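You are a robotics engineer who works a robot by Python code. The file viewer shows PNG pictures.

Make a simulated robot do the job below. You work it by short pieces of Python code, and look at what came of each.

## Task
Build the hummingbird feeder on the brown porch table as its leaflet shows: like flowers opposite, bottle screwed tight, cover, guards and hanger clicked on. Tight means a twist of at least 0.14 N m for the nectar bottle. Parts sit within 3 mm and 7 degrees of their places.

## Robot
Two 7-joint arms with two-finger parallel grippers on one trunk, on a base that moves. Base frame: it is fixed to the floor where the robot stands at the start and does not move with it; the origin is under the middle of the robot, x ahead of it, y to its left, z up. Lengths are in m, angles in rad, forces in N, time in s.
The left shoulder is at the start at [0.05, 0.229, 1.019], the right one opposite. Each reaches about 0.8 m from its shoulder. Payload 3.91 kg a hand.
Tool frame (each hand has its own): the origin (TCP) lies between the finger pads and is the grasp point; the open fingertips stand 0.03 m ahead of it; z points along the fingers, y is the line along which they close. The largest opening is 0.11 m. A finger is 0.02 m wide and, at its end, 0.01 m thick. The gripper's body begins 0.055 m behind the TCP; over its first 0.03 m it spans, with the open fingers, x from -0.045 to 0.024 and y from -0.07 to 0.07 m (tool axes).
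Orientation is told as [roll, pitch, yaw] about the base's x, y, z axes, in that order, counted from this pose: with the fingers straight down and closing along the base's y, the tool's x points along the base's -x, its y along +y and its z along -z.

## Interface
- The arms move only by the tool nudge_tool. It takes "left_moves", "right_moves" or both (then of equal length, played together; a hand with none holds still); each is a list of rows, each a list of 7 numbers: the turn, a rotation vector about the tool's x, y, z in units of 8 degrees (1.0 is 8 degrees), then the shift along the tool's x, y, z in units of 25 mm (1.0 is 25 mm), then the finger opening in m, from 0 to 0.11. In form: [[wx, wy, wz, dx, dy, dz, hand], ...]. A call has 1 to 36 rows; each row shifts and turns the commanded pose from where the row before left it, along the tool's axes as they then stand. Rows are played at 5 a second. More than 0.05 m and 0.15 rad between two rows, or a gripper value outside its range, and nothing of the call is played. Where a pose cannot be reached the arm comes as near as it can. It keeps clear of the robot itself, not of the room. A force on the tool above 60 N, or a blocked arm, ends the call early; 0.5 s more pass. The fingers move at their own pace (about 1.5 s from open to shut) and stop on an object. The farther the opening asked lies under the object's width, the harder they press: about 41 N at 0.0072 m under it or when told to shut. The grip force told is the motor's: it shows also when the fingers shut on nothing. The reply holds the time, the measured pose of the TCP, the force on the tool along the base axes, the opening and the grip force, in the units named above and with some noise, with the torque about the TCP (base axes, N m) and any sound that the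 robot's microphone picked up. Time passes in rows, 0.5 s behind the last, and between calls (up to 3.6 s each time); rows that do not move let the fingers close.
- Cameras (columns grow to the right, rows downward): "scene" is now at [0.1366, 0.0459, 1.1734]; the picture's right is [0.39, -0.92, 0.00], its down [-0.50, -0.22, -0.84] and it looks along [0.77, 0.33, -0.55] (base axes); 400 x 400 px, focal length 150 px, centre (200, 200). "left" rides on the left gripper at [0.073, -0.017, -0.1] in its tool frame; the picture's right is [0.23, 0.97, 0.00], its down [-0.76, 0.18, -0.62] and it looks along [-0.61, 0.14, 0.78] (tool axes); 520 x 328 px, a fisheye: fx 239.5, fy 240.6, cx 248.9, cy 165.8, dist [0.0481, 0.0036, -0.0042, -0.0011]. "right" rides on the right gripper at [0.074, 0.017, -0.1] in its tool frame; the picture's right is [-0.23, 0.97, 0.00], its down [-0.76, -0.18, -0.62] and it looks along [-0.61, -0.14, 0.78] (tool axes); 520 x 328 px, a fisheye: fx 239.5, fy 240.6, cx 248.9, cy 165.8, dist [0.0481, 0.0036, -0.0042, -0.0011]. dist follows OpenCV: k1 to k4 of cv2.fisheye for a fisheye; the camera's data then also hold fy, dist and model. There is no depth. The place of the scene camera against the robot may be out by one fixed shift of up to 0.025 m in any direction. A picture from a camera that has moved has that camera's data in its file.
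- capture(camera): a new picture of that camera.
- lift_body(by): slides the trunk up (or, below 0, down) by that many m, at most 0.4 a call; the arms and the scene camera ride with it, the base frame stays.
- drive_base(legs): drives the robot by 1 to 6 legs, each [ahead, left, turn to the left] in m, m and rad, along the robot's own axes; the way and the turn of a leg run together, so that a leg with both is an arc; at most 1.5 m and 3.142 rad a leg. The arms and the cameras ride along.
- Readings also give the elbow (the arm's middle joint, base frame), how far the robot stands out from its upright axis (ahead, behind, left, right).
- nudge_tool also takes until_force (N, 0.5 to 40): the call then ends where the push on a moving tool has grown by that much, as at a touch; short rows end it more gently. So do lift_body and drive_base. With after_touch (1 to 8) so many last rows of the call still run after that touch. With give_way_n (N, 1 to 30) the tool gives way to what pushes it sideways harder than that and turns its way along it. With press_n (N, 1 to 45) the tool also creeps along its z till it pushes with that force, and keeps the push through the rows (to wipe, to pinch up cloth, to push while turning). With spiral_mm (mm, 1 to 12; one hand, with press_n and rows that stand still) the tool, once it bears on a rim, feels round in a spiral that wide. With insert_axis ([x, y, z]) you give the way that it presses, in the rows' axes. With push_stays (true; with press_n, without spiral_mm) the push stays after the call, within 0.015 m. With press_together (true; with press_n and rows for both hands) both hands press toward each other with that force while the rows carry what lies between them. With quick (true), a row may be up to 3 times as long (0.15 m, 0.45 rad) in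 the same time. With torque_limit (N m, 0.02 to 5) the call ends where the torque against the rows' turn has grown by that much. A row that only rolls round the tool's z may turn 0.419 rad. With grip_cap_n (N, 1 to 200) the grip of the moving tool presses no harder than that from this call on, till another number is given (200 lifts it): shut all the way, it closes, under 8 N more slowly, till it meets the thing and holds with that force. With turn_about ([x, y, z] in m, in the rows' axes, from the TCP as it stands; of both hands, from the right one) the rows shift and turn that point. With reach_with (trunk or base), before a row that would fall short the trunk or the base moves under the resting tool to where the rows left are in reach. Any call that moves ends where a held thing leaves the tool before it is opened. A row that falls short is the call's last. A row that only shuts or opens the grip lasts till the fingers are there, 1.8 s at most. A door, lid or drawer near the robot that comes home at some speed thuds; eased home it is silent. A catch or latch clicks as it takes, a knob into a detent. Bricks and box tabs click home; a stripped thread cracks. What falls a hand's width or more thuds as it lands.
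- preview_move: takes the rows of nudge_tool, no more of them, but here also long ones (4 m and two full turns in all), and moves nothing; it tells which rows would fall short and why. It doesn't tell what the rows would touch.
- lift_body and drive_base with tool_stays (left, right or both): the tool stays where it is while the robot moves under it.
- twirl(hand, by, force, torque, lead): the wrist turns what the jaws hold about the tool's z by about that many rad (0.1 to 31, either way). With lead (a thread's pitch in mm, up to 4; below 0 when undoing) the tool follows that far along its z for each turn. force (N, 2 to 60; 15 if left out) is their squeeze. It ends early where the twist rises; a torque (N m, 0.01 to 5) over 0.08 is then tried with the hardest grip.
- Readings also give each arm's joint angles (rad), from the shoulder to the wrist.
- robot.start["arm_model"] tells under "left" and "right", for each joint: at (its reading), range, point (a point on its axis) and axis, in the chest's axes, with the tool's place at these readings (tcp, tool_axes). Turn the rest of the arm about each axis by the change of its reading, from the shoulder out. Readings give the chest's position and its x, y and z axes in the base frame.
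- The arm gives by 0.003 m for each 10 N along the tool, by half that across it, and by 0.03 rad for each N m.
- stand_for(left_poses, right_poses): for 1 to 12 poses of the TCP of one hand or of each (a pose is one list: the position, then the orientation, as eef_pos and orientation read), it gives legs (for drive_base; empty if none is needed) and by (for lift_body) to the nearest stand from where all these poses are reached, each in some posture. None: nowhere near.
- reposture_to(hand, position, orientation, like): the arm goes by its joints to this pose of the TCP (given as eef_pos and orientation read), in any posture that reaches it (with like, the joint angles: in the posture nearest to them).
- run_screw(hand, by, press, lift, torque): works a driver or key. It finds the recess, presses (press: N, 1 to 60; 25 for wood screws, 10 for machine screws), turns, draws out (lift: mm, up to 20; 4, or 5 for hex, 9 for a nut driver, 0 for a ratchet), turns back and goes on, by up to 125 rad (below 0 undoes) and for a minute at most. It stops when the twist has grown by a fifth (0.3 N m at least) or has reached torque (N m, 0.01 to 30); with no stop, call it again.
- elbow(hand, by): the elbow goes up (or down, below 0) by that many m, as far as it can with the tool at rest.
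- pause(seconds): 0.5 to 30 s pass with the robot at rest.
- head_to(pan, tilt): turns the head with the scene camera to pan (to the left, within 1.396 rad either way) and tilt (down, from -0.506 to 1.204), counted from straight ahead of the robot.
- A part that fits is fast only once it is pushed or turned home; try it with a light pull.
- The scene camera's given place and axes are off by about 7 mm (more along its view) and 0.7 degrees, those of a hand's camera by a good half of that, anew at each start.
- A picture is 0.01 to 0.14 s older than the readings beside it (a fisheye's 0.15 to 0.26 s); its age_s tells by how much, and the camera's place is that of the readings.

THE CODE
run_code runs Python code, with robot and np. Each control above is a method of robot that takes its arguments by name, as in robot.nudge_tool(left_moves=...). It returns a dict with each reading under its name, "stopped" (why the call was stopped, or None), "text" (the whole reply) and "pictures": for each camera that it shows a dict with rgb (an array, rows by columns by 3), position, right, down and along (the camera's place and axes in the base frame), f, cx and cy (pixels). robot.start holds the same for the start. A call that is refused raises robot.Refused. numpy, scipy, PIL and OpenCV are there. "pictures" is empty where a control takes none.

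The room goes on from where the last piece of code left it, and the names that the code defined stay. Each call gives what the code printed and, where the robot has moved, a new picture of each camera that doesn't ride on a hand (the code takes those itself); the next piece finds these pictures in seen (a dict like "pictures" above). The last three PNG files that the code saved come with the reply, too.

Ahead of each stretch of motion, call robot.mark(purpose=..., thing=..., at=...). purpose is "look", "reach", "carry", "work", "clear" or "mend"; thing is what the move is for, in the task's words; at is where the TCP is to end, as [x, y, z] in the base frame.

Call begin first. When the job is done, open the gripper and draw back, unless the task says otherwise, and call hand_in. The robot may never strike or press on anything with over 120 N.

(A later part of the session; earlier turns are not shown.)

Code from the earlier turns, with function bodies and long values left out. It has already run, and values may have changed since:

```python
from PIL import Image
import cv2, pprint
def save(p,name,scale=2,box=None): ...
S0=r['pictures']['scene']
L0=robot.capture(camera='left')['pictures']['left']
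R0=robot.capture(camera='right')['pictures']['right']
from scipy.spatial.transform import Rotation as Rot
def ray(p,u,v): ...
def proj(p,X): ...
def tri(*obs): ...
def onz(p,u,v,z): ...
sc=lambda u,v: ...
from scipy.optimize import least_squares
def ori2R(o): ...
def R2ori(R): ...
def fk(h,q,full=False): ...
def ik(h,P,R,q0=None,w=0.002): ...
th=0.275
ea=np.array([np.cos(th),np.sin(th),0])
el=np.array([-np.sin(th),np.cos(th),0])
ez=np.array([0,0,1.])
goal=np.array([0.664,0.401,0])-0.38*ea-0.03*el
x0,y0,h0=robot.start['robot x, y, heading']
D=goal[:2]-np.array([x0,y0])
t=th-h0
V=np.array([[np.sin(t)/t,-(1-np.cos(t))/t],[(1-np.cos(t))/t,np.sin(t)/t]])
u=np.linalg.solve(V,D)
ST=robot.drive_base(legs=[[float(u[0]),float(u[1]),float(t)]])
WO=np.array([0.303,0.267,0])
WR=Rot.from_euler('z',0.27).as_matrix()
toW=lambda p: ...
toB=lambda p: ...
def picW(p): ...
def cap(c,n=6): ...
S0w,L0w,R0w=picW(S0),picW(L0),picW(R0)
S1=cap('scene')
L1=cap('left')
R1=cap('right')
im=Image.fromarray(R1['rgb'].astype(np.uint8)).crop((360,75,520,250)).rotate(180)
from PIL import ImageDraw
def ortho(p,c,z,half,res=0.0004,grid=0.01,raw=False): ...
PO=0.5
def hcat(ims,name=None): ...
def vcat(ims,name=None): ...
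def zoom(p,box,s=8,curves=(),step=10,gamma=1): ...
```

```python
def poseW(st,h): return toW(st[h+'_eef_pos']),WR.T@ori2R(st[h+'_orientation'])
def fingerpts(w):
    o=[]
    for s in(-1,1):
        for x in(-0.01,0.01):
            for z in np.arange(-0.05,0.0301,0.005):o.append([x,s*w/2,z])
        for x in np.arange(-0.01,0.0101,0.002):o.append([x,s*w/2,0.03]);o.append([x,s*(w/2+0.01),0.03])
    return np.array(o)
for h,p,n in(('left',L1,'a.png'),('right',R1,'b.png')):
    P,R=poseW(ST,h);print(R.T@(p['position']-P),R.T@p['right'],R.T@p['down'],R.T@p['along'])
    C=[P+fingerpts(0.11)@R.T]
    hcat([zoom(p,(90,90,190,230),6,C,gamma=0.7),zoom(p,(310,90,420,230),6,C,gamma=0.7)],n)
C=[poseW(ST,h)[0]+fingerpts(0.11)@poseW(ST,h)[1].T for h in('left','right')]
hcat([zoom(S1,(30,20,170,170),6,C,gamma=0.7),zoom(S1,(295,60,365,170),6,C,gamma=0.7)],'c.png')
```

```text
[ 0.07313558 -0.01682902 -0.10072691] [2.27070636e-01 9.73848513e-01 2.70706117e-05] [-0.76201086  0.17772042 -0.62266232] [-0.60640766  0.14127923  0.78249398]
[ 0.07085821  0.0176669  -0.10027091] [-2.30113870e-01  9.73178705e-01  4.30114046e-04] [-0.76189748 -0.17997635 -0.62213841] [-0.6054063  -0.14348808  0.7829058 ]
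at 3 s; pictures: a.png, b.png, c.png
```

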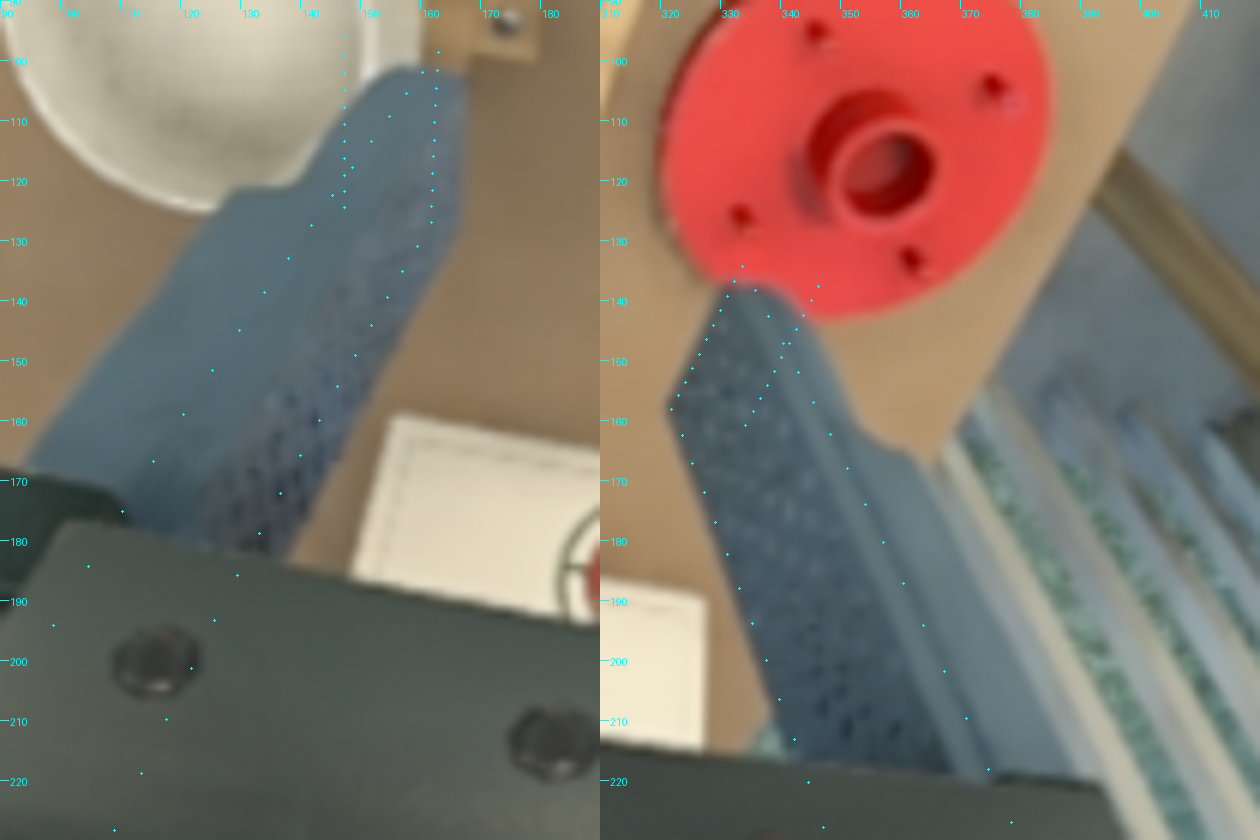

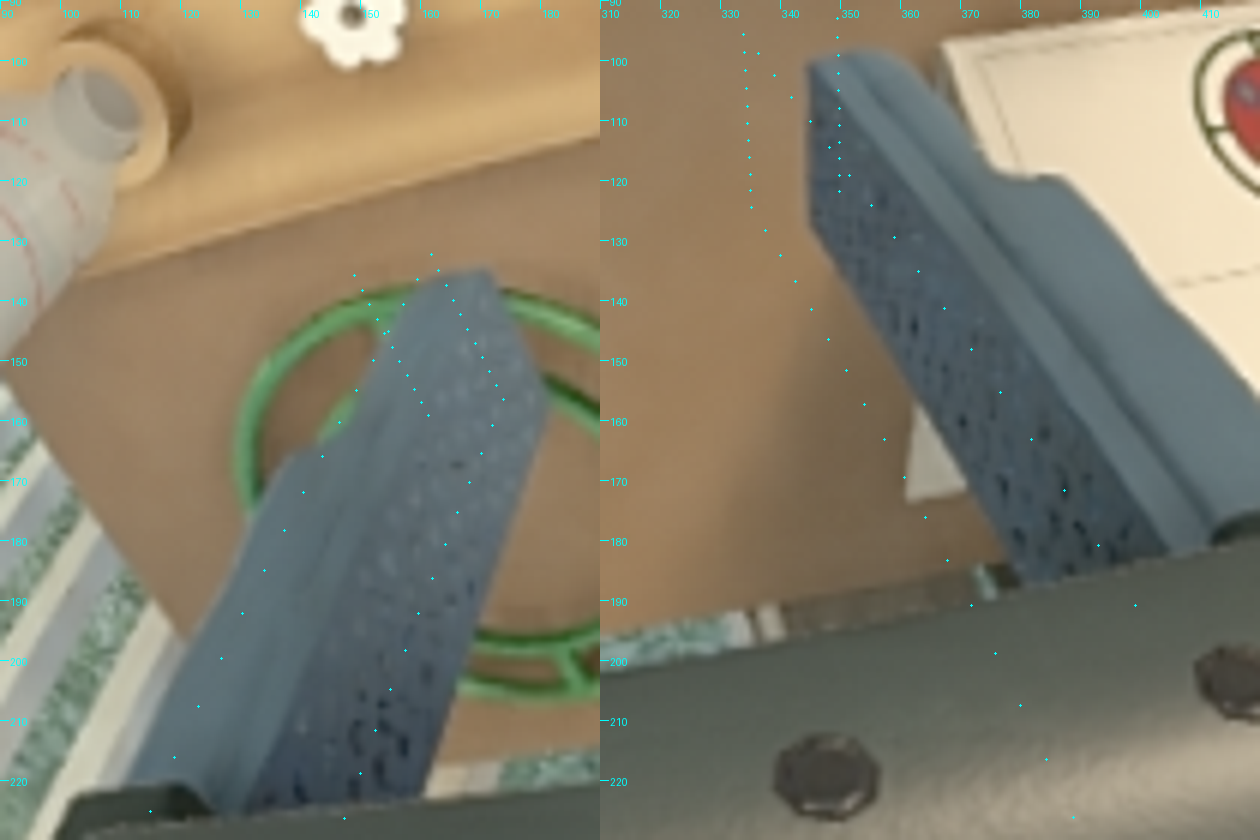

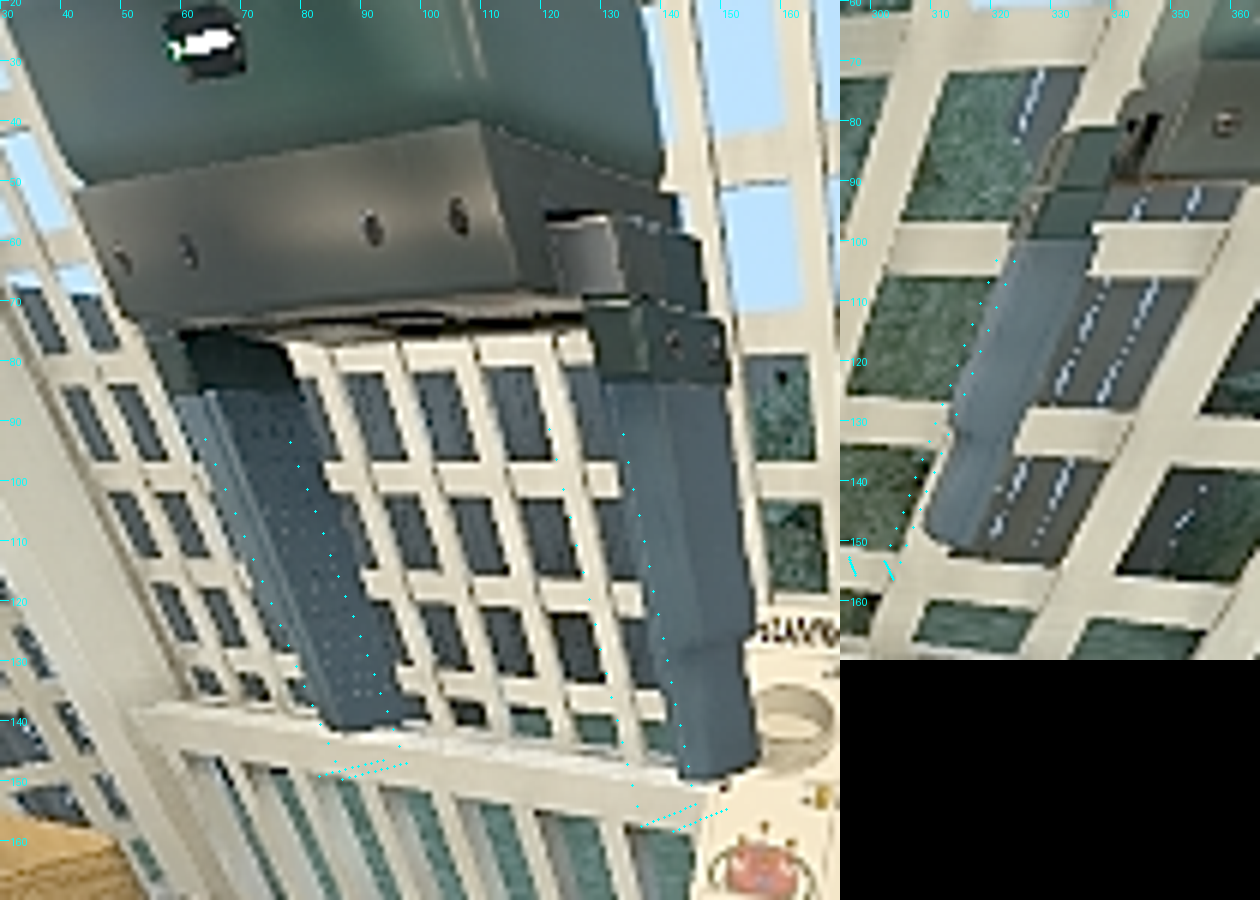

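```python
def camR(p): 
    M=np.stack([p['right'],p['down'],p['along']],1);u,s,v=np.linalg.svd(M);return u@v
for h,p in(('left',L0w),('right',R0w)):
    P,R=poseW(robot.start,h);print((R.T@(p['position']-P)).round(4),(R.T@camR(p)).T.round(4))
def orth(M):u,s,v=np.linalg.svd(M);return u@v
MOUNT={'left':(np.array([0.0733,-0.017,-0.1]),orth(np.array([[0.2280,0.9737,0],[-0.7620,0.1785,-0.6225],[-0.6060,0.1420,0.7826]]).T)),
       'right':(np.array([0.0736,0.017,-0.1]),orth(np.array([[-0.2290,0.9734,0],[-0.7620,-0.1793,-0.6225],[-0.6058,-0.1426,0.7826]]).T))}
def toolOf(p,h):
    t,M=MOUNT[h];R=camR(p)@M.T;return p['position']-R@t,R
PICS={'S0':('scene',S0w),'L0':('left',L0w),'R0':('right',R0w),'S1':('scene',S1),'L1':('left',L1),'R1':('right',R1)}
OBS=[] # pic,name,u,v,sigma
def oo(pic,d):
    for n,(u,v) in d.items():
        uv=proj(PICS[pic][1],[0.77-u*0.001,0.59-v*0+0,0.85]) if False else proj(PICS[pic][1],[0.77-v*0.001,0.59-u*0.001,0.85]);OBS.append((pic,n,uv[0],uv[1],0.6))
oo('S1',dict(tabL=(455,355),tabR=(639,355),bFL=(728,234),bNL=(728,470),w1=(777,283),w2=(868,277),b1=(777,351),leafR=(489,197),r1f=(205,290),r2f=(296,290),tFL=(27,541)))
oo('L1',dict(tabL=(427,355),tabR=(602,354),bFL=(688,240),bNL=(689,465),w1=(738,290),w2=(825,284),b1=(738,353),b2=(803,363),leafR=(460,204),leafL=(73,203),r1f=(196,297),r2f=(280,298),tFL=(14,530)))
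oo('R1',dict(tabL=(446,343),tabR=(626,344),bFL=(714,229),bNR=(980,462),w1=(758,284),w2=(847,279),b1=(757,349),b2=(824,359),leafR=(483,187),leafL=(89,182),r1f=(206,282),r2f=(292,284),tFR=(1043,522)))
TOBS=[] # pic, hand pic giving tool pose, kind, args, u,v
for pic,a in(('L1',[(167.5,102),(166.5,128),(330.5,137),(321,158)]),('R1',[(171,134.5),(181.5,156.5),(344.7,100),(344.7,127.5)])):
    for (sx,sy),(u,v) in zip([(1,-1),(-1,-1),(1,1),(-1,1)],a):TOBS.append((pic,pic,'f',(sx,sy,0.11),u,v,0.8))
hcat([zoom(R0w,(235,135,305,175),8),zoom(R0w,(400,95,470,150),8)],'a.png')
vcat([hcat([zoom(L1,(u-12,v-12,u+12,v+12),10,gamma=0.6) for u,v in[(116,200),(182,213),(339,235),(386,238)]]),hcat([zoom(R1,(u-12,v-12,u+12,v+12),10,gamma=0.6) for u,v in[(114,247),(168,244),(348,219),(417,203)]])],'b.png')
hcat([zoom(L0w,(u-15,v-15,u+15,v+15),10) for u,v in[(72,160),(197,182),(310,208),(465,148)]],'c.png')
```

```text
[ 0.0724 -0.016  -0.099 ] [[ 0.2268  0.9739  0.0015]
 [-0.7631  0.1787 -0.6211]
 [-0.6052  0.1397  0.7838]]
[ 0.0721  0.018  -0.1002] [[-0.2256  0.9742 -0.0011]
 [-0.76   -0.1767 -0.6255]
 [-0.6095 -0.1403  0.7802]]
at 3 s; pictures: a.png, b.png, c.png
```

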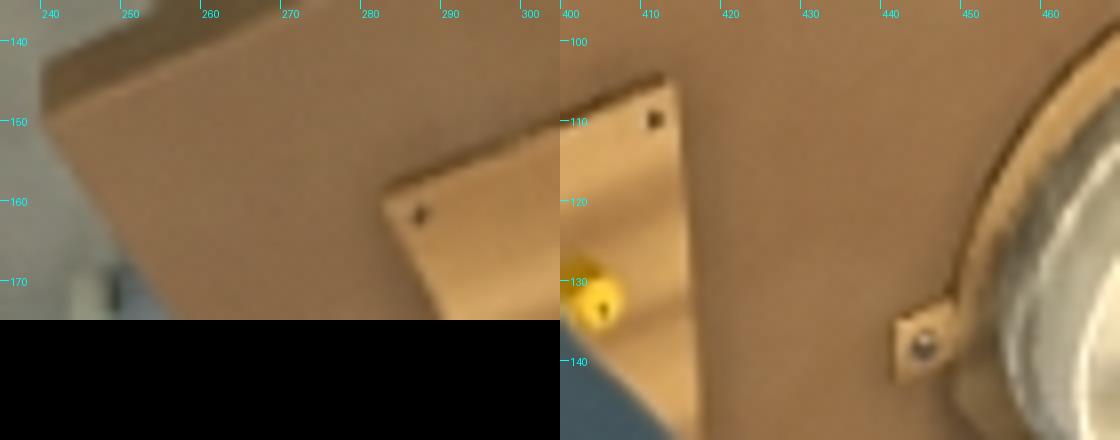

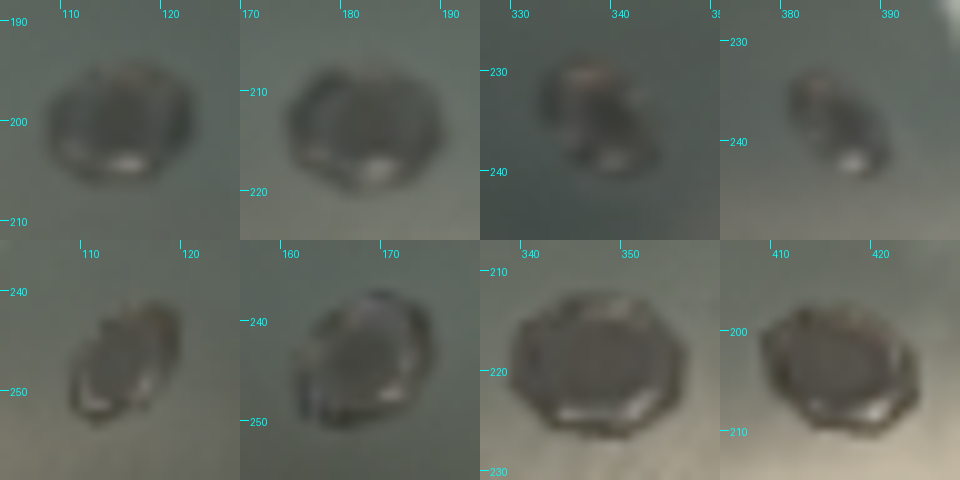

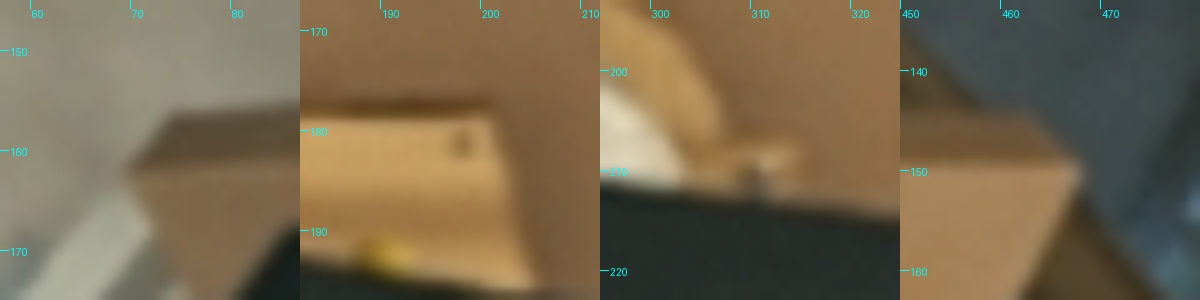

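```python
for pic,a in(('L1',[(116.0,200.3),(182.6,213.8),(339.0,235.0),(386,238.4)]),('R1',[(114.4,247.1),(168.5,243.8),(347.8,219.3),(416.9,203.8)])):
    for k,(u,v) in zip([(-1,1),(-1,0),(1,0),(1,1)],a):TOBS.append((pic,pic,'s',k,u,v,0.6))
for k,(u,v) in zip([(1,1),(1,0),(-1,0),(-1,1)],[(50.7,63.5),(61.7,61.8),(92.2,58),(106.5,56)]):TOBS.append(('S1','L1','s',k,u,v,0.7))
TOBS.append(('S1','R1','s',(1,1),359.3,80.7,0.7))
TOBS+= [('S1','L1','f',(1,1,0.11),84.5,141.8,1.0),('S1','L1','f',(1,-1,0.11),143,149.5,1.0)]
OBS+=[('R0','tFR',240,150,0.8),('R0','bNR',287.5,161.8,0.5),('R0','bNL',411.9,109.9,0.5),('R0','tabR',445.5,138.2,0.5),('L0','tFR',69.7,162.2,0.8),('L0','bNL',198.1,181.4,0.5),('L0','tFL',468.3,149.5,0.8),('L0','tabL',311,210.8,0.8),('S0','tFR',*sc(1122,510),0.8),('S0','tFL',*sc(33,423),0.8),('S0','bNL',*sc(725,430),0.6),('S0','bFL',*sc(734,334),0.6)]
CAL={c:np.zeros(7) for c in('left','right','scene')};PT={};PD={};GEO=np.array([0.01,0.03,0.024,-0.067,0.025,0.045]);BASE0=np.zeros(3);SSH=np.zeros(3)
def corr(p,c,cal=None,d=None,base=None,ssh=None):
    cal=CAL[c] if cal is None else cal;ssh=SSH if ssh is None else ssh
    R=camR(p);pos=p['position']+R@cal[:3];R=R@Rot.from_rotvec(cal[3:6]).as_matrix()
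    if c=='scene':pos=pos+ssh
    if d is not None:pos=pos+d[:3];R=Rot.from_rotvec(d[3:]).as_matrix()@R
    if base is not None:Z=Rot.from_euler('z',base[2]).as_matrix();pos=Z@pos+[base[0],base[1],0];R=Z@R
    q=dict(p);q.update(position=pos,right=R[:,0],down=R[:,1],along=R[:,2],f=p['f']*(1+cal[6]))
    if 'fy' in p:q['fy']=p['fy']*(1+cal[6])
    return q
SAMEZ=[['tabL','tabR'],['bFL','bNL','bNR'],['w1','w2','b1','b2'],['r1f','r2f'],['tFL','tFR'],['leafL','leafR']];PRI=[]
def BA(verbose=True):
    global GEO,BASE0,SSH
    names=sorted({o[1] for o in OBS});pics=list(PICS)
    for n in names:
        if n not in PT:o=[x for x in OBS if x[1]==n][0];PT[n]=onz(corr(PICS[o[0]][1],PICS[o[0]][0]),o[2],o[3],0.85)
    x0=np.r_[CAL['left'],CAL['right'],CAL['scene'],GEO,BASE0,SSH,np.concatenate([PD.get(p,np.zeros(6)) for p in pics]),np.concatenate([PT[n] for n in names])]
    def un(x):
        cal=dict(left=x[:7],right=x[7:14],scene=x[14:21]);k=33+6*len(pics)
        return cal,x[21:27],x[27:30],x[30:33],{p:x[33+6*i:39+6*i] for i,p in enumerate(pics)},{n:x[k+3*i:k+3*i+3] for i,n in enumerate(names)}
    def f(x,rep=False):
        cal,g,b,ssh,pd,pt=un(x);r=[]
        Q={n:corr(p,c,cal[c],pd[n],b if n[1:]=='0' else None,ssh) for n,(c,p) in PICS.items()}
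        for pic,n,u,v,s in OBS:
            e=proj(Q[pic],pt[n])-(u,v);r.append(e/s)
            if rep and np.abs(e/s).max()>1.8:print(pic,n,e.round(1))
        Q0={}
        for pic,hp,k,a,u,v,s in TOBS:
            if hp not in Q0:Q0[hp]=(toolOf(PICS[hp][1],PICS[hp][0]),corr(PICS[hp][1],PICS[hp][0],cal[PICS[hp][0]]))
            P,R=Q0[hp][0];X=np.array([a[0]*g[0],a[1]*a[2]/2,g[1]]) if k=='f' else np.array([g[2],a[0]*g[4+a[1]],g[3]])
            e=(proj(Q0[hp][1],P+R@X) if pic==hp else proj(Q[pic],P+R@X+pd[hp][:3]))-(u,v);r.append(e/s)
            if rep and np.abs(e/s).max()>1.8:print(pic,k,a,e.round(1))
        for c in cal:r.append(cal[c]/(np.r_[[0.004]*3,[0.006]*3,0.003] if c!='scene' else np.r_[[0.007]*3,[0.012]*3,0.003]))
        r.append((g-[0.0097,0.03,0.024,-0.067,0.025,0.045])/[0.0007,0.0007,0.003,0.02,0.02,0.02]);r.append(b/[0.002,0.002,0.002]);r.append(ssh/0.014)
        for p in pics:r.append(pd[p]/np.r_[[0.0004]*3,[0.001]*3])
        for G in SAMEZ:
            z=np.array([pt[n][2] for n in G if n in pt]);r.append((z-z.mean())/0.0003)
        for n,i,val,s in PRI:r.append([(pt[n][i]-val)/s])
        return np.concatenate(r)
    s=least_squares(f,x0,x_scale=0.001,loss='soft_l1',f_scale=2,max_nfev=25)
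    cal,GEO,BASE0,SSH,pd,pt=un(s.x);CAL.update(cal);PD.update(pd);PT.update(pt)
    sd=un(np.sqrt(np.diag(np.linalg.pinv(s.jac.T@s.jac))))
    f(s.x,True);print('cost',s.cost,len(s.fun))
    for c in cal:print(c,(cal[c]*1000).round(1),(sd[0][c]*1000).round(1))
    print(GEO.round(4),BASE0.round(4),SSH.round(4))
    if verbose:
        for n in names:print(n,pt[n].round(4),(sd[5][n]*1000).round(1))
import time; t0=time.time(); BA(); print(time.time()-t0)
```

```text
S1 f (1, 1, 0.11) [3.5 0.5]
cost 36.001150555782004 228
left [ 0.6  1.  -8.3 -5.4 -8.8 -0.4 -1.2] [0.3 0.8 1.1 2.7 2.1 1.7 1.9]
right [-7.1  2.   0.3  4.2 12.5 -6.6  0.1] [0.3 0.8 1.1 3.5 2.3 1.7 2.1]
scene [-4.3  1.9  4.1 -3.1 10.4 -3.  -1.5] [5.6 6.1 5.8 3.3 2.6 2.1 2.8]
[ 0.0095  0.0286  0.023  -0.0645  0.0246  0.0449] [0.0047 0.0026 0.0006] [ 0.0031  0.0141 -0.0069]
b1 [ 0.4209 -0.1725  0.8434] [1.4 1.4 2.5]
b2 [ 0.4115 -0.2409  0.8434] [1.5 1.8 2.5]
bFL [ 0.5466 -0.1287  0.8343] [1.8 1.3 2.2]
bNL [ 0.3059 -0.1276  0.8342] [1.2 1.3 2.2]
bNR [ 0.3069 -0.4086  0.8342] [1.8 2.1 2.2]
leafL [0.5889 0.5301 0.8328] [2.7 3.2 3. ]
leafR [0.588  0.1147 0.8327] [2.3 1.2 3. ]
r1f [0.4832 0.3965 0.8402] [1.9 2.1 2.8]
r2f [0.4823 0.3078 0.8401] [1.8 1.6 2.8]
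tFL [0.2397 0.5986 0.8234] [1.6 3.2 2.5]
tFR [ 0.2422 -0.4841  0.8235] [2.  2.5 2.5]
tabL [0.4247 0.1517 0.8315] [1.4 1.  2.2]
tabR [ 0.4256 -0.0378  0.8315] [1.3 1.  2.2]
w1 [ 0.4874 -0.1727  0.8434] [1.7 1.4 2.5]
w2 [ 0.4933 -0.2635  0.8434] [1.8 1.9 2.5]
3.320498466491699
at 3 s; pictures: none, as the robot has not moved
```

```python
def C(n):
    c,p=PICS[n];return corr(p,c,None,PD.get(n),BASE0 if n[1:]=='0' else None)
def circ(x,y,z,r,n=48):
    a=np.linspace(0,2*np.pi,n,endpoint=False);return np.stack([x+r*np.cos(a),y+r*np.sin(a),np.full(n,z)],1)
B=(PT['tabL']+PT['tabR'])/2
cs=[circ(B[0],B[1],0.875,0.066)]
hcat([zoom(C('L1'),(80,38,185,130),7,cs),zoom(C('R0'),(435,85,510,162),7,cs)],'a.png')
vcat([zoom(C('R1'),(260,0,395,65),7,cs),zoom(C('S1'),(200,215,290,290),8,cs)],'b.png')
hcat([zoom(C('R1'),(122,128,222,212),7,[],gamma=0.7),zoom(C('S1'),(325,198,400,255),8,[],gamma=0.7)],'c.png')
```

```text
at 3 s; pictures: a.png, b.png, c.png
```

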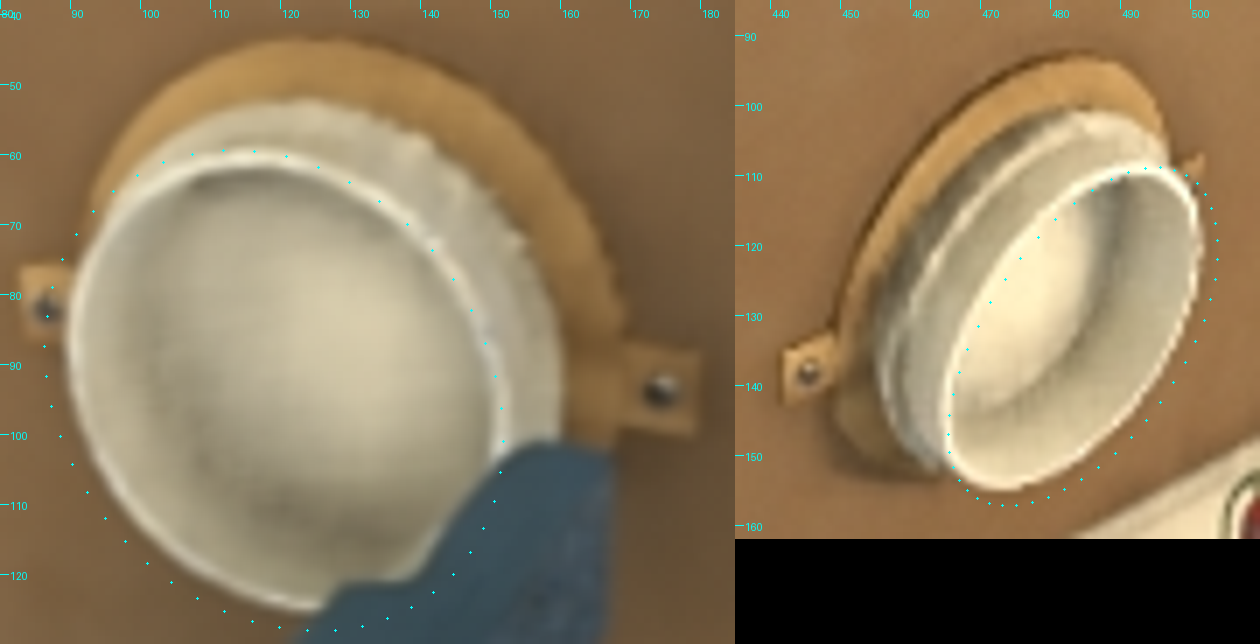

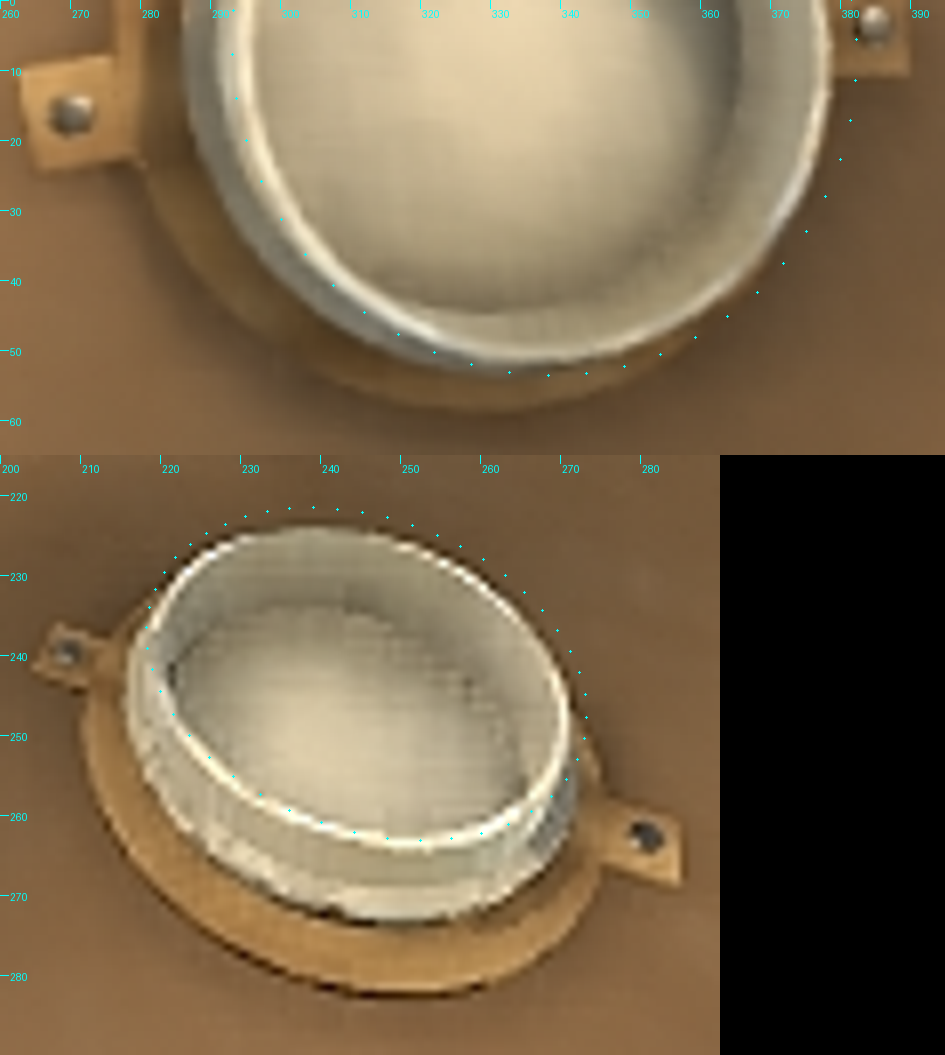

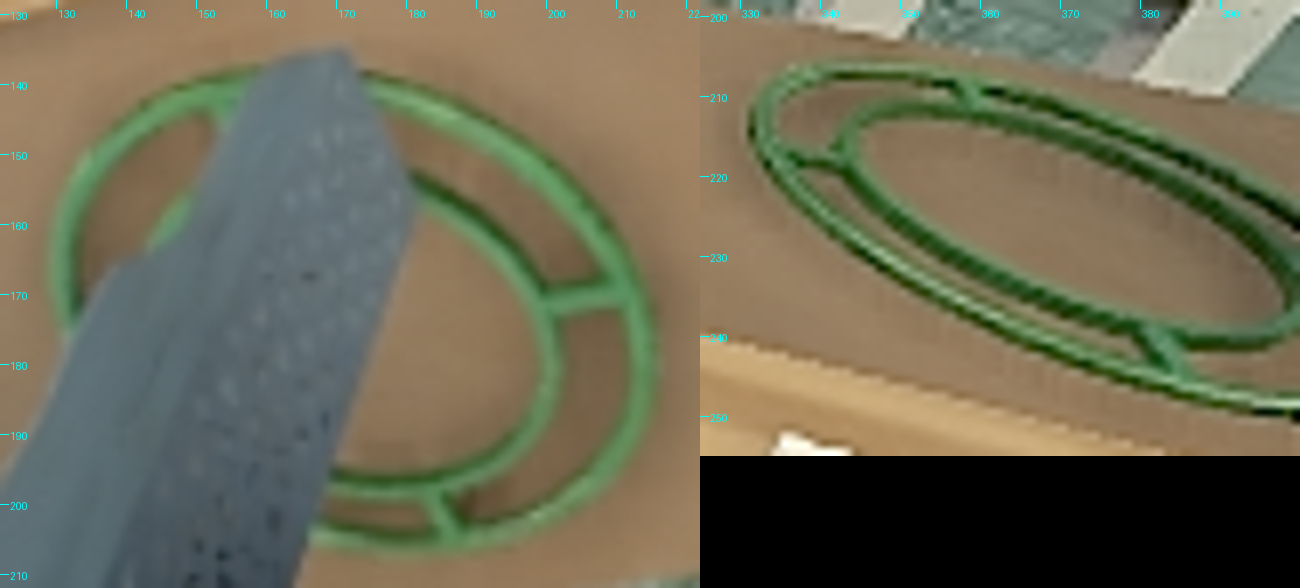

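```python
from scipy.ndimage import map_coordinates, gaussian_filter
from scipy.optimize import minimize
def samp(a,uv):return map_coordinates(a,[uv[...,1]-.5,uv[...,0]-.5],order=1,mode='nearest')
def green(p):a=np.asarray(p['rgb'],float);return np.clip((a[...,1]-np.maximum(a[...,0],a[...,2]))/(a.sum(-1)+20)+0.03,0,0.12)
def red(p):a=np.asarray(p['rgb'],float);return np.clip((a[...,0]-a[...,1])/(a[...,0]+a[...,1]+10),0.2,0.6)
def lum(p):return np.asarray(p['rgb'],float).mean(-1)/255
def fitc(views,x0,ch,mode='ridge',d=0.003,free=(0,1,2,3),n=120):
    ims=[(p,gaussian_filter(ch(p),0.6)) for p in views];x0=np.array(x0,float);free=list(free)
    def f(y):
        x=x0.copy();x[free]+=y*0.001;s=0
        for p,a in ims:
            g=lambda dr:samp(a,proj(p,circ(x[0],x[1],x[2],x[3]+dr,n)))
            s+=(g(0)*2-g(d)-g(-d)).mean() if mode=='ridge' else (g(0).mean()+g(d/2).mean()+g(-d/2).mean() if mode=='val' else (g(-d)-g(d)).mean())
        return -s
    k=len(free);r=minimize(f,np.zeros(k),method='Nelder-Mead',options=dict(initial_simplex=np.r_[np.zeros((1,k)),2*np.eye(k)],xatol=0.02,fatol=1e-7))
    x=x0.copy();x[free]+=r.x*0.001;return x.round(4)
rim=fitc([C(n) for n in('L1','R0','R1','S1')],[B[0],B[1],0.871,0.063],lum);print('rim',rim)
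for n in('L1','R0','R1','S1'):print(n,fitc([C(n)],rim,lum,free=(0,1,3)))
hcat([ortho(C(n),(0.69,-0.305),0.83,0.115,0.0005,0.02) for n in('R1','S1','L1')],'a.png')
hcat([ortho(C(n),(0.385,0.49),0.84,0.1,0.0004,0.02) for n in('S1','L1')],'b.png')
hcat([zoom(C('S1'),(78,198,136,238),10,gamma=1.3),zoom(C('L0'),(398,168,450,214),10,gamma=1.3)],'c.png')
```

```text
rim [0.4259 0.0573 0.8669 0.0623]
L1 [0.4256 0.0573 0.8669 0.0623]
R0 [0.4263 0.0583 0.8669 0.0617]
R1 [0.4256 0.0567 0.8669 0.0626]
S1 [0.4257 0.0577 0.8669 0.0622]
at 3 s; pictures: a.png, b.png, c.png
```

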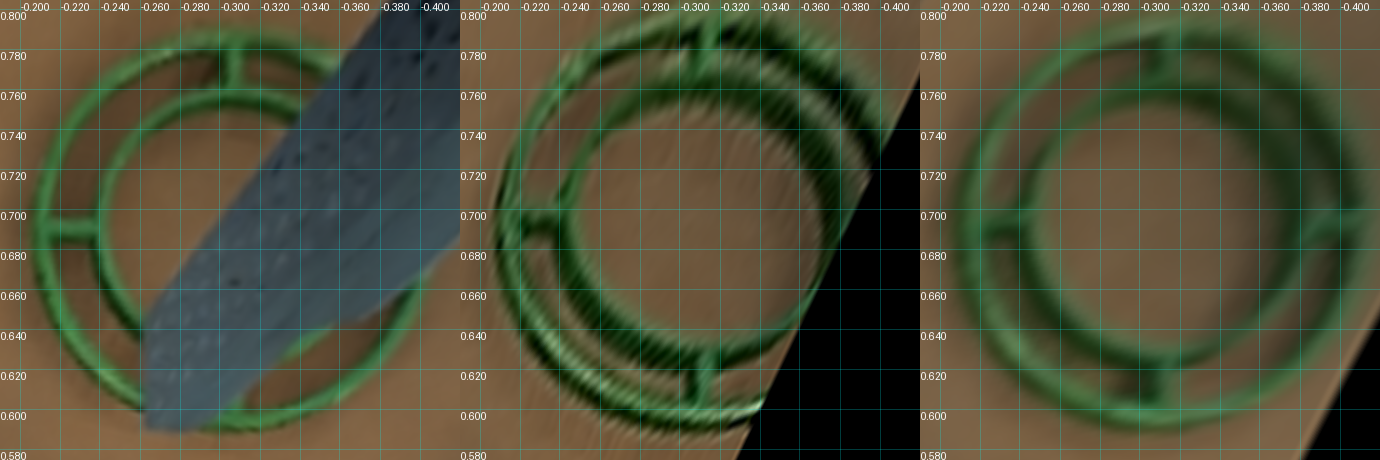

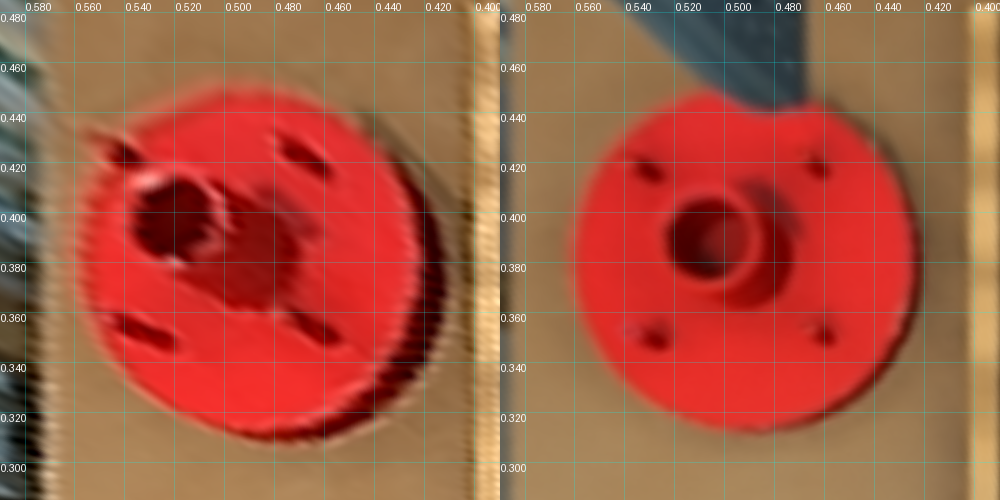

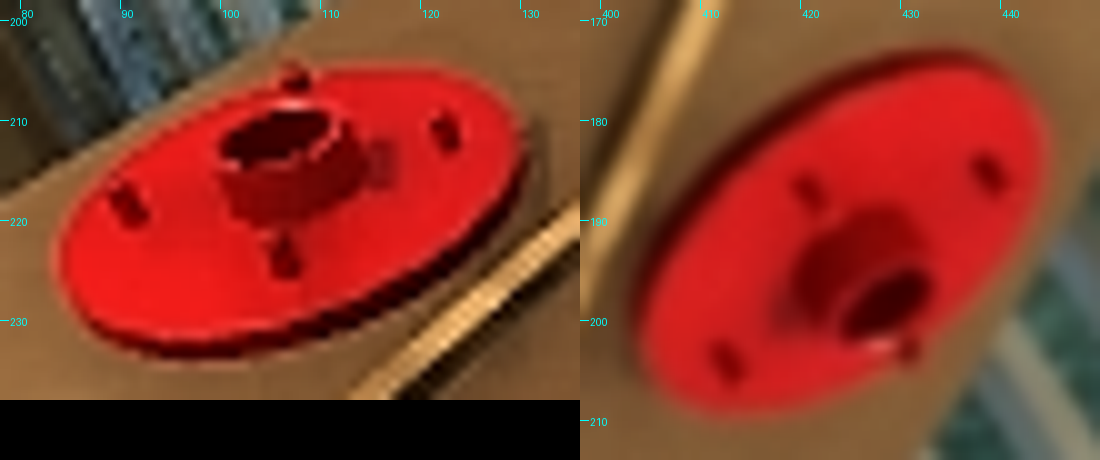

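```python
hcat([zoom(C('R1'),(35,45,130,185),7,[]),zoom(C('S0'),(250,135,282,195),15,[])],'a.png')
print(tri((C('R1'),53.5,164),(C('S0'),269.9,140.7)))
print(tri((C('R1'),105,107),(C('S0'),260.3,178)))
print(tri((C('R1'),89,67),(C('S0'),263.7,186.5)))
ringO=fitc([C('R1'),C('S1'),C('L1')],[0.689,-0.305,0.83,0.095],green,d=0.006);print(ringO)
ringI=fitc([C('R1'),C('S1'),C('L1')],[0.689,-0.305,0.83,0.066],green,d=0.006);print(ringI)
rng=np.random.default_rng(0)
def RY(yaw,pitch=0,roll=0):return ori2R([np.radians(roll),np.radians(pitch),np.radians(yaw)])
for q0 in([1.6,0.3,-1.6,1.7,1.4,-1.5,0],[1.6,0.3,1.6,1.7,1.4,-1.5,0],[1.6,0.3,-1.6,1.7,-1.4,1.5,-1.5],[1.6,0.3,1.6,1.7,-1.4,1.5,-1.5]):
    for P in([0.426,0.057,0.91],[0.382,0.497,0.88]):
        q,e=ik('left',np.array(P)-[0,0,1.019],RY(0),q0);print(q.round(2),round(e,4),(fk('left',q,True)[2][3]+[0,0,1.019]).round(2))
```

```text
(array([ 0.494 , -0.3556,  1.0203]), [0.0037, 0.0037])
(array([ 0.4909, -0.3557,  0.8513]), [0.0002, 0.0002])
(array([ 0.4127, -0.3549,  0.8455]), [0.0015, 0.0015])
[ 0.6872 -0.3038  0.8329  0.0952]
[ 0.6864 -0.3033  0.8347  0.066 ]
[ 1.76  0.44 -1.55  1.75  1.76 -1.64  1.32] 0.0 [0.33 0.34 1.07]
[ 1.68  1.51 -1.52  1.71  1.6  -1.72  0.2 ] 0.0 [0.09 0.54 1.02]
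[ 1.54 -0.4   2.57  0.03  2.86 -2.01  0.21] 0.2638 [0.34 0.12 0.99]
[ 2.82  0.49  2.57  1.82  2.86 -0.72 -0.52] 0.0288 [0.15 0.38 1.27]
[ 1.75  0.44 -1.53  1.75 -1.39  1.65 -1.82] 0.0 [0.33 0.34 1.07]
[ 1.69  1.51 -1.53  1.71 -1.54  1.72 -2.94] 0.0 [0.09 0.54 1.02]
[ 1.77 -0.4   2.57  0.17 -2.45 -2.01  0.32] 0.147 [0.34 0.12 1.06]
[ 2.24 -0.02  2.12  1.71 -2.26 -1.07 -1.32] 0.0001 [0.3  0.24 1.2 ]
at 3 s; pictures: a.png
```

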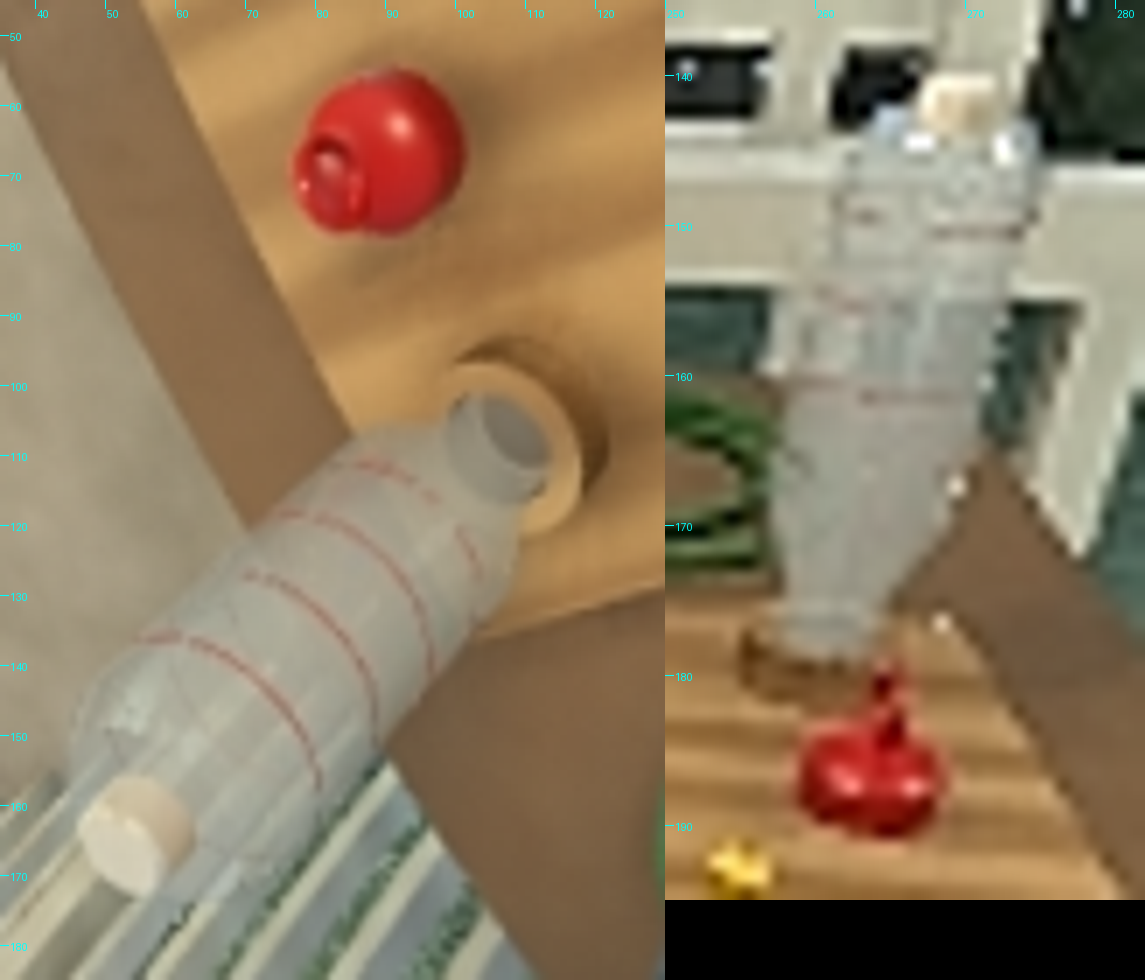

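```python
robot.mark(purpose='look',thing='feeder parts on the table',at=ST['right_eef_pos'])
ST=robot.head_to(pan=-0.12,tilt=0.78)
S2=cap('scene');PICS['S2']=('scene',S2);print(S2['position'],ST['head pan, tilt'])
L2=cap('left');R2=cap('right');print(L2['position']-L1['position'],R2['position']-R1['position'],R2['along']-R1['along'])
print(poseW(ST,'right')[0],toolOf(R2,'right')[0],poseW(ST,'left')[0],toolOf(L2,'left')[0])
zoom(C('S2'),(130,110,330,260),6,[np.array(list(PT.values()))]).save('a.png')
def boxpts(x0,x1,y0,y1,z):
    t=np.linspace(0,1,12)[:,None];c=np.array([[x0,y0,z],[x1,y0,z],[x1,y1,z],[x0,y1,z],[x0,y0,z]]);return np.concatenate([c[i]+(c[i+1]-c[i])*t for i in range(4)])
P,R=toolOf(L1,'left')
zoom(C('S1'),(20,0,170,100),8,[P+boxpts(-0.045,0.024,-0.058,0.058,z)@R.T for z in(-0.055,-0.085,-0.11)],gamma=0.6).save('b.png')
```

```text
[ 0.13565532 -0.01409416  1.1512    ] [-0.12, 0.78]
[-0.00086312  0.00138023 -0.0002    ] [ 0.00106869  0.00198693 -0.0003    ] [-0.00075039  0.00103775 -0.0007    ]
[ 0.46984213 -0.07753053  1.1201    ] [ 0.47192145 -0.07493981  1.12055864] [0.31593123 0.27250378 1.1343    ] [0.31487455 0.27328174 1.13384663]
at 4 s; pictures: scene, a.png, b.png
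```

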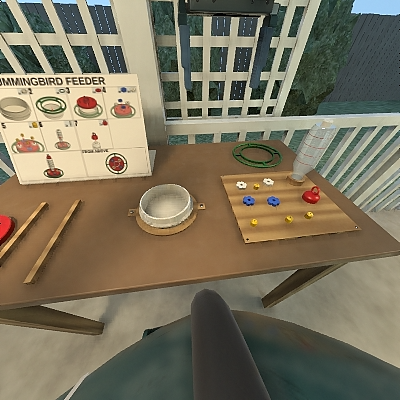

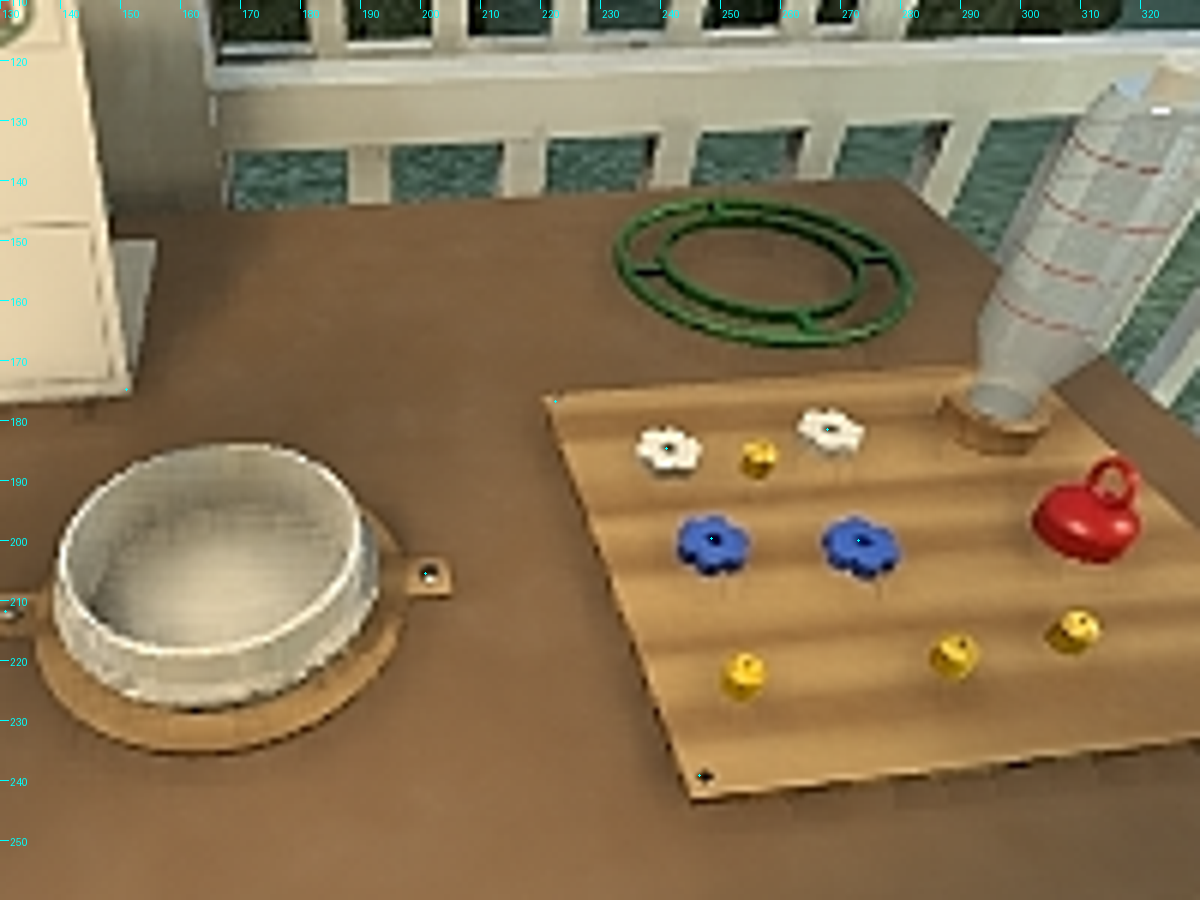

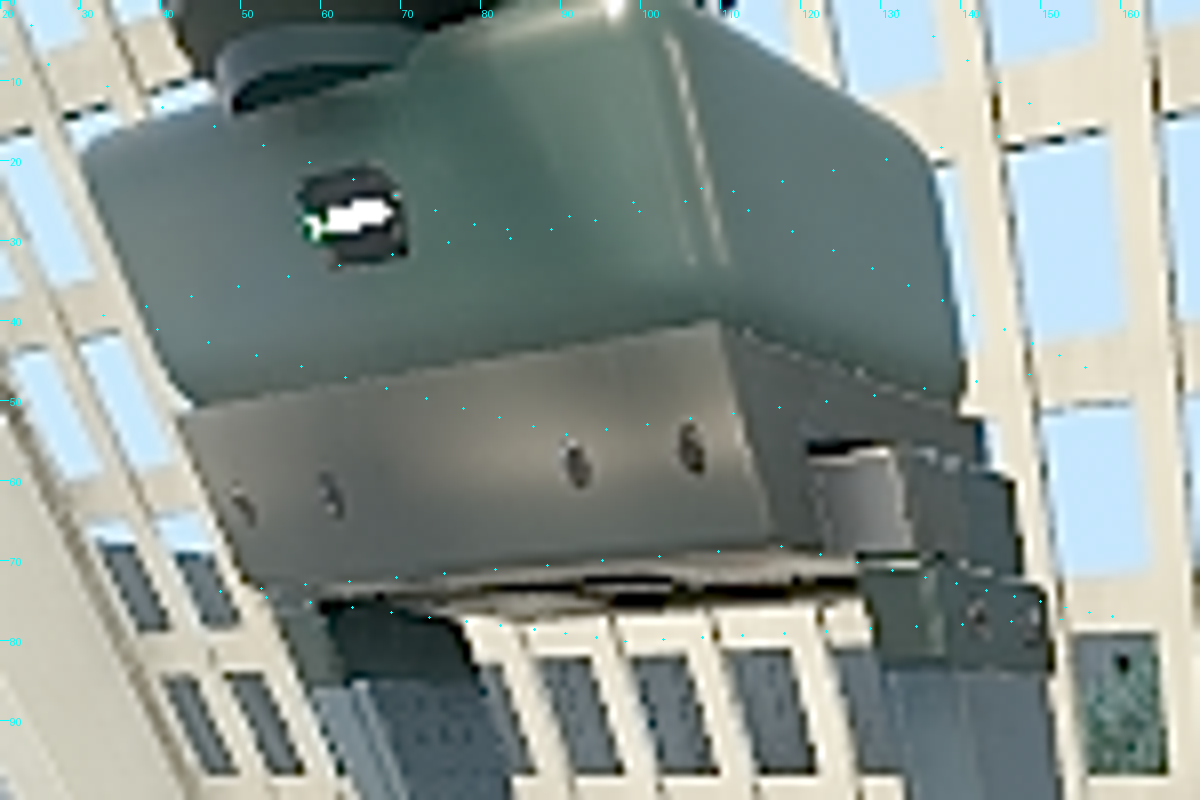

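```python
for a,b in((R1,R2),(L1,L2)):print(cv2.phaseCorrelate(lum(a)[0:100,60:330],lum(b)[0:100,60:330]))
print(ST['text'])
BOT=np.array([0.492,-0.356])
def clear(h,q,cz):
    P,R,pts=fk(h,q,True);pts=np.array(pts)+[0.002,0,cz];best=9
    for a,b in((pts[1],pts[3]),(pts[3],pts[4]),(pts[4],pts[5])):
        for t in np.linspace(0,1,20):
            x=a+(b-a)*t;best=min(best,np.hypot(max(np.linalg.norm(x[:2]-BOT)-0.03,0),max(x[2]-1.015,0)))
    return round(best,3),pts[3].round(3)
def track(h,q,poses,n=8):
    P0,R0_=fk(h,q)
    for P,R in poses:
        rv=Rot.from_matrix(R@R0_.T).as_rotvec()
        for t in np.linspace(0,1,n+1)[1:]:q,e=ik(h,P0+(P-P0)*t,Rot.from_rotvec(rv*t).as_matrix()@R0_,q)
        P0,R0_=P,R
    return q,e
for cz in(1.1,1.17,1.22):
    o=np.array([0.002,0,cz])
    q1,e=track('right',np.array(ST['right_joint angles']),[(np.array([0.47,-0.077,1.12])-o,RY(0))])
    for n,P,y in(('r135',[0.620,-0.2365,0.855],-135),('r150',[0.6047,-0.256,0.855],-120),('w2',[0.493,-0.2635,0.865],-90)):
        q,e=track('right',q1,[(np.array(P)-o,RY(y))]);print(cz,n,q.round(2),round(e,4),clear('right',q,cz))
```

```text
((0.32680212716610413, 0.14190996428702363), 1.0162843024946815)
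((0.34682527614077685, 0.3684181945424072), 1.0536474740235817)
t: 4.0
left_eef_pos: [0.5348, 0.6139, 1.1343]
left_orientation: [0.0, 0.001, 0.27]
left_ft_force: [0.6, 0.6, -0.4]
left_torque: [-0.01, 0.03, -0.04]
left_gripper_width: 0.1098
left_gripper_force: 0.1
left_joint angles: [-0.131, 2.285, 0.794, 1.82, -0.696, 1.843, -2.416]
left_elbow: [0.2745, 0.7278, 1.232]
right_eef_pos: [0.7765, 0.3176, 1.1201]
right_orientation: [0.0, -0.001, 0.27]
right_ft_force: [-0.6, -0.9, -0.5]
right_torque: [-0.02, 0.0, -0.01]
right_gripper_width: 0.1099
right_gripper_force: 0.0
right_joint angles: [2.103, 0.274, -1.436, 1.164, -1.175, 2.011, -2.126]
right_elbow: [0.6832, 0.0646, 1.1764]
trunk travel left (down, up): [-0.239, 0.264]
robot x, y, heading: [0.3027, 0.2677, 0.27]
stands out: [0.514, 0.295, 0.529, 0.361]
chest position: [0.3061, 0.2667, 1.0195]
chest axes: [[0.9641, 0.2654, 0.0], [-0.2654, 0.9641, 0.0], [0.0, 0.0, 1.0]]
head pan, tilt: [-0.12, 0.78]
1.1 r135 [ 1.56  0.43 -1.79  0.86 -1.43  1.4  -0.36] 0.0 (np.float64(0.063), array([ 0.342, -0.34 ,  1.094]))
1.1 r150 [ 1.57  0.52 -1.78  0.99 -1.45  1.39 -0.59] 0.0 (np.float64(0.055), array([ 0.33 , -0.367,  1.095]))
1.1 w2 [ 1.63  0.87 -1.79  1.64 -1.55  1.39 -0.81] 0.0 (np.float64(0.062), array([ 0.266, -0.454,  1.108]))
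1.17 r135 [ 1.43  0.38 -1.77  0.76 -1.48  1.3  -0.41] 0.0 (np.float64(0.078), array([ 0.344, -0.325,  1.124]))
1.17 r150 [ 1.43  0.48 -1.77  0.89 -1.5   1.29 -0.63] 0.0 (np.float64(0.067), array([ 0.333, -0.355,  1.127]))
1.17 w2 [ 1.48  0.84 -1.81  1.58 -1.64  1.27 -0.81] 0.0 (np.float64(0.066), array([ 0.272, -0.447,  1.146]))
1.22 r135 [ 1.32  0.3  -1.74  0.6  -1.5   1.24 -0.48] 0.0 (np.float64(0.09), array([ 0.343, -0.303,  1.143]))
1.22 r150 [ 1.33  0.42 -1.75  0.77 -1.53  1.22 -0.68] 0.0 (np.float64(0.076), array([ 0.334, -0.337,  1.147]))
1.22 w2 [ 1.38  0.8  -1.82  1.51 -1.69  1.18 -0.82] 0.0 (np.float64(0.069), array([ 0.277, -0.438,  1.171]))
at 4 s; pictures: none, as the robot has not moved
```

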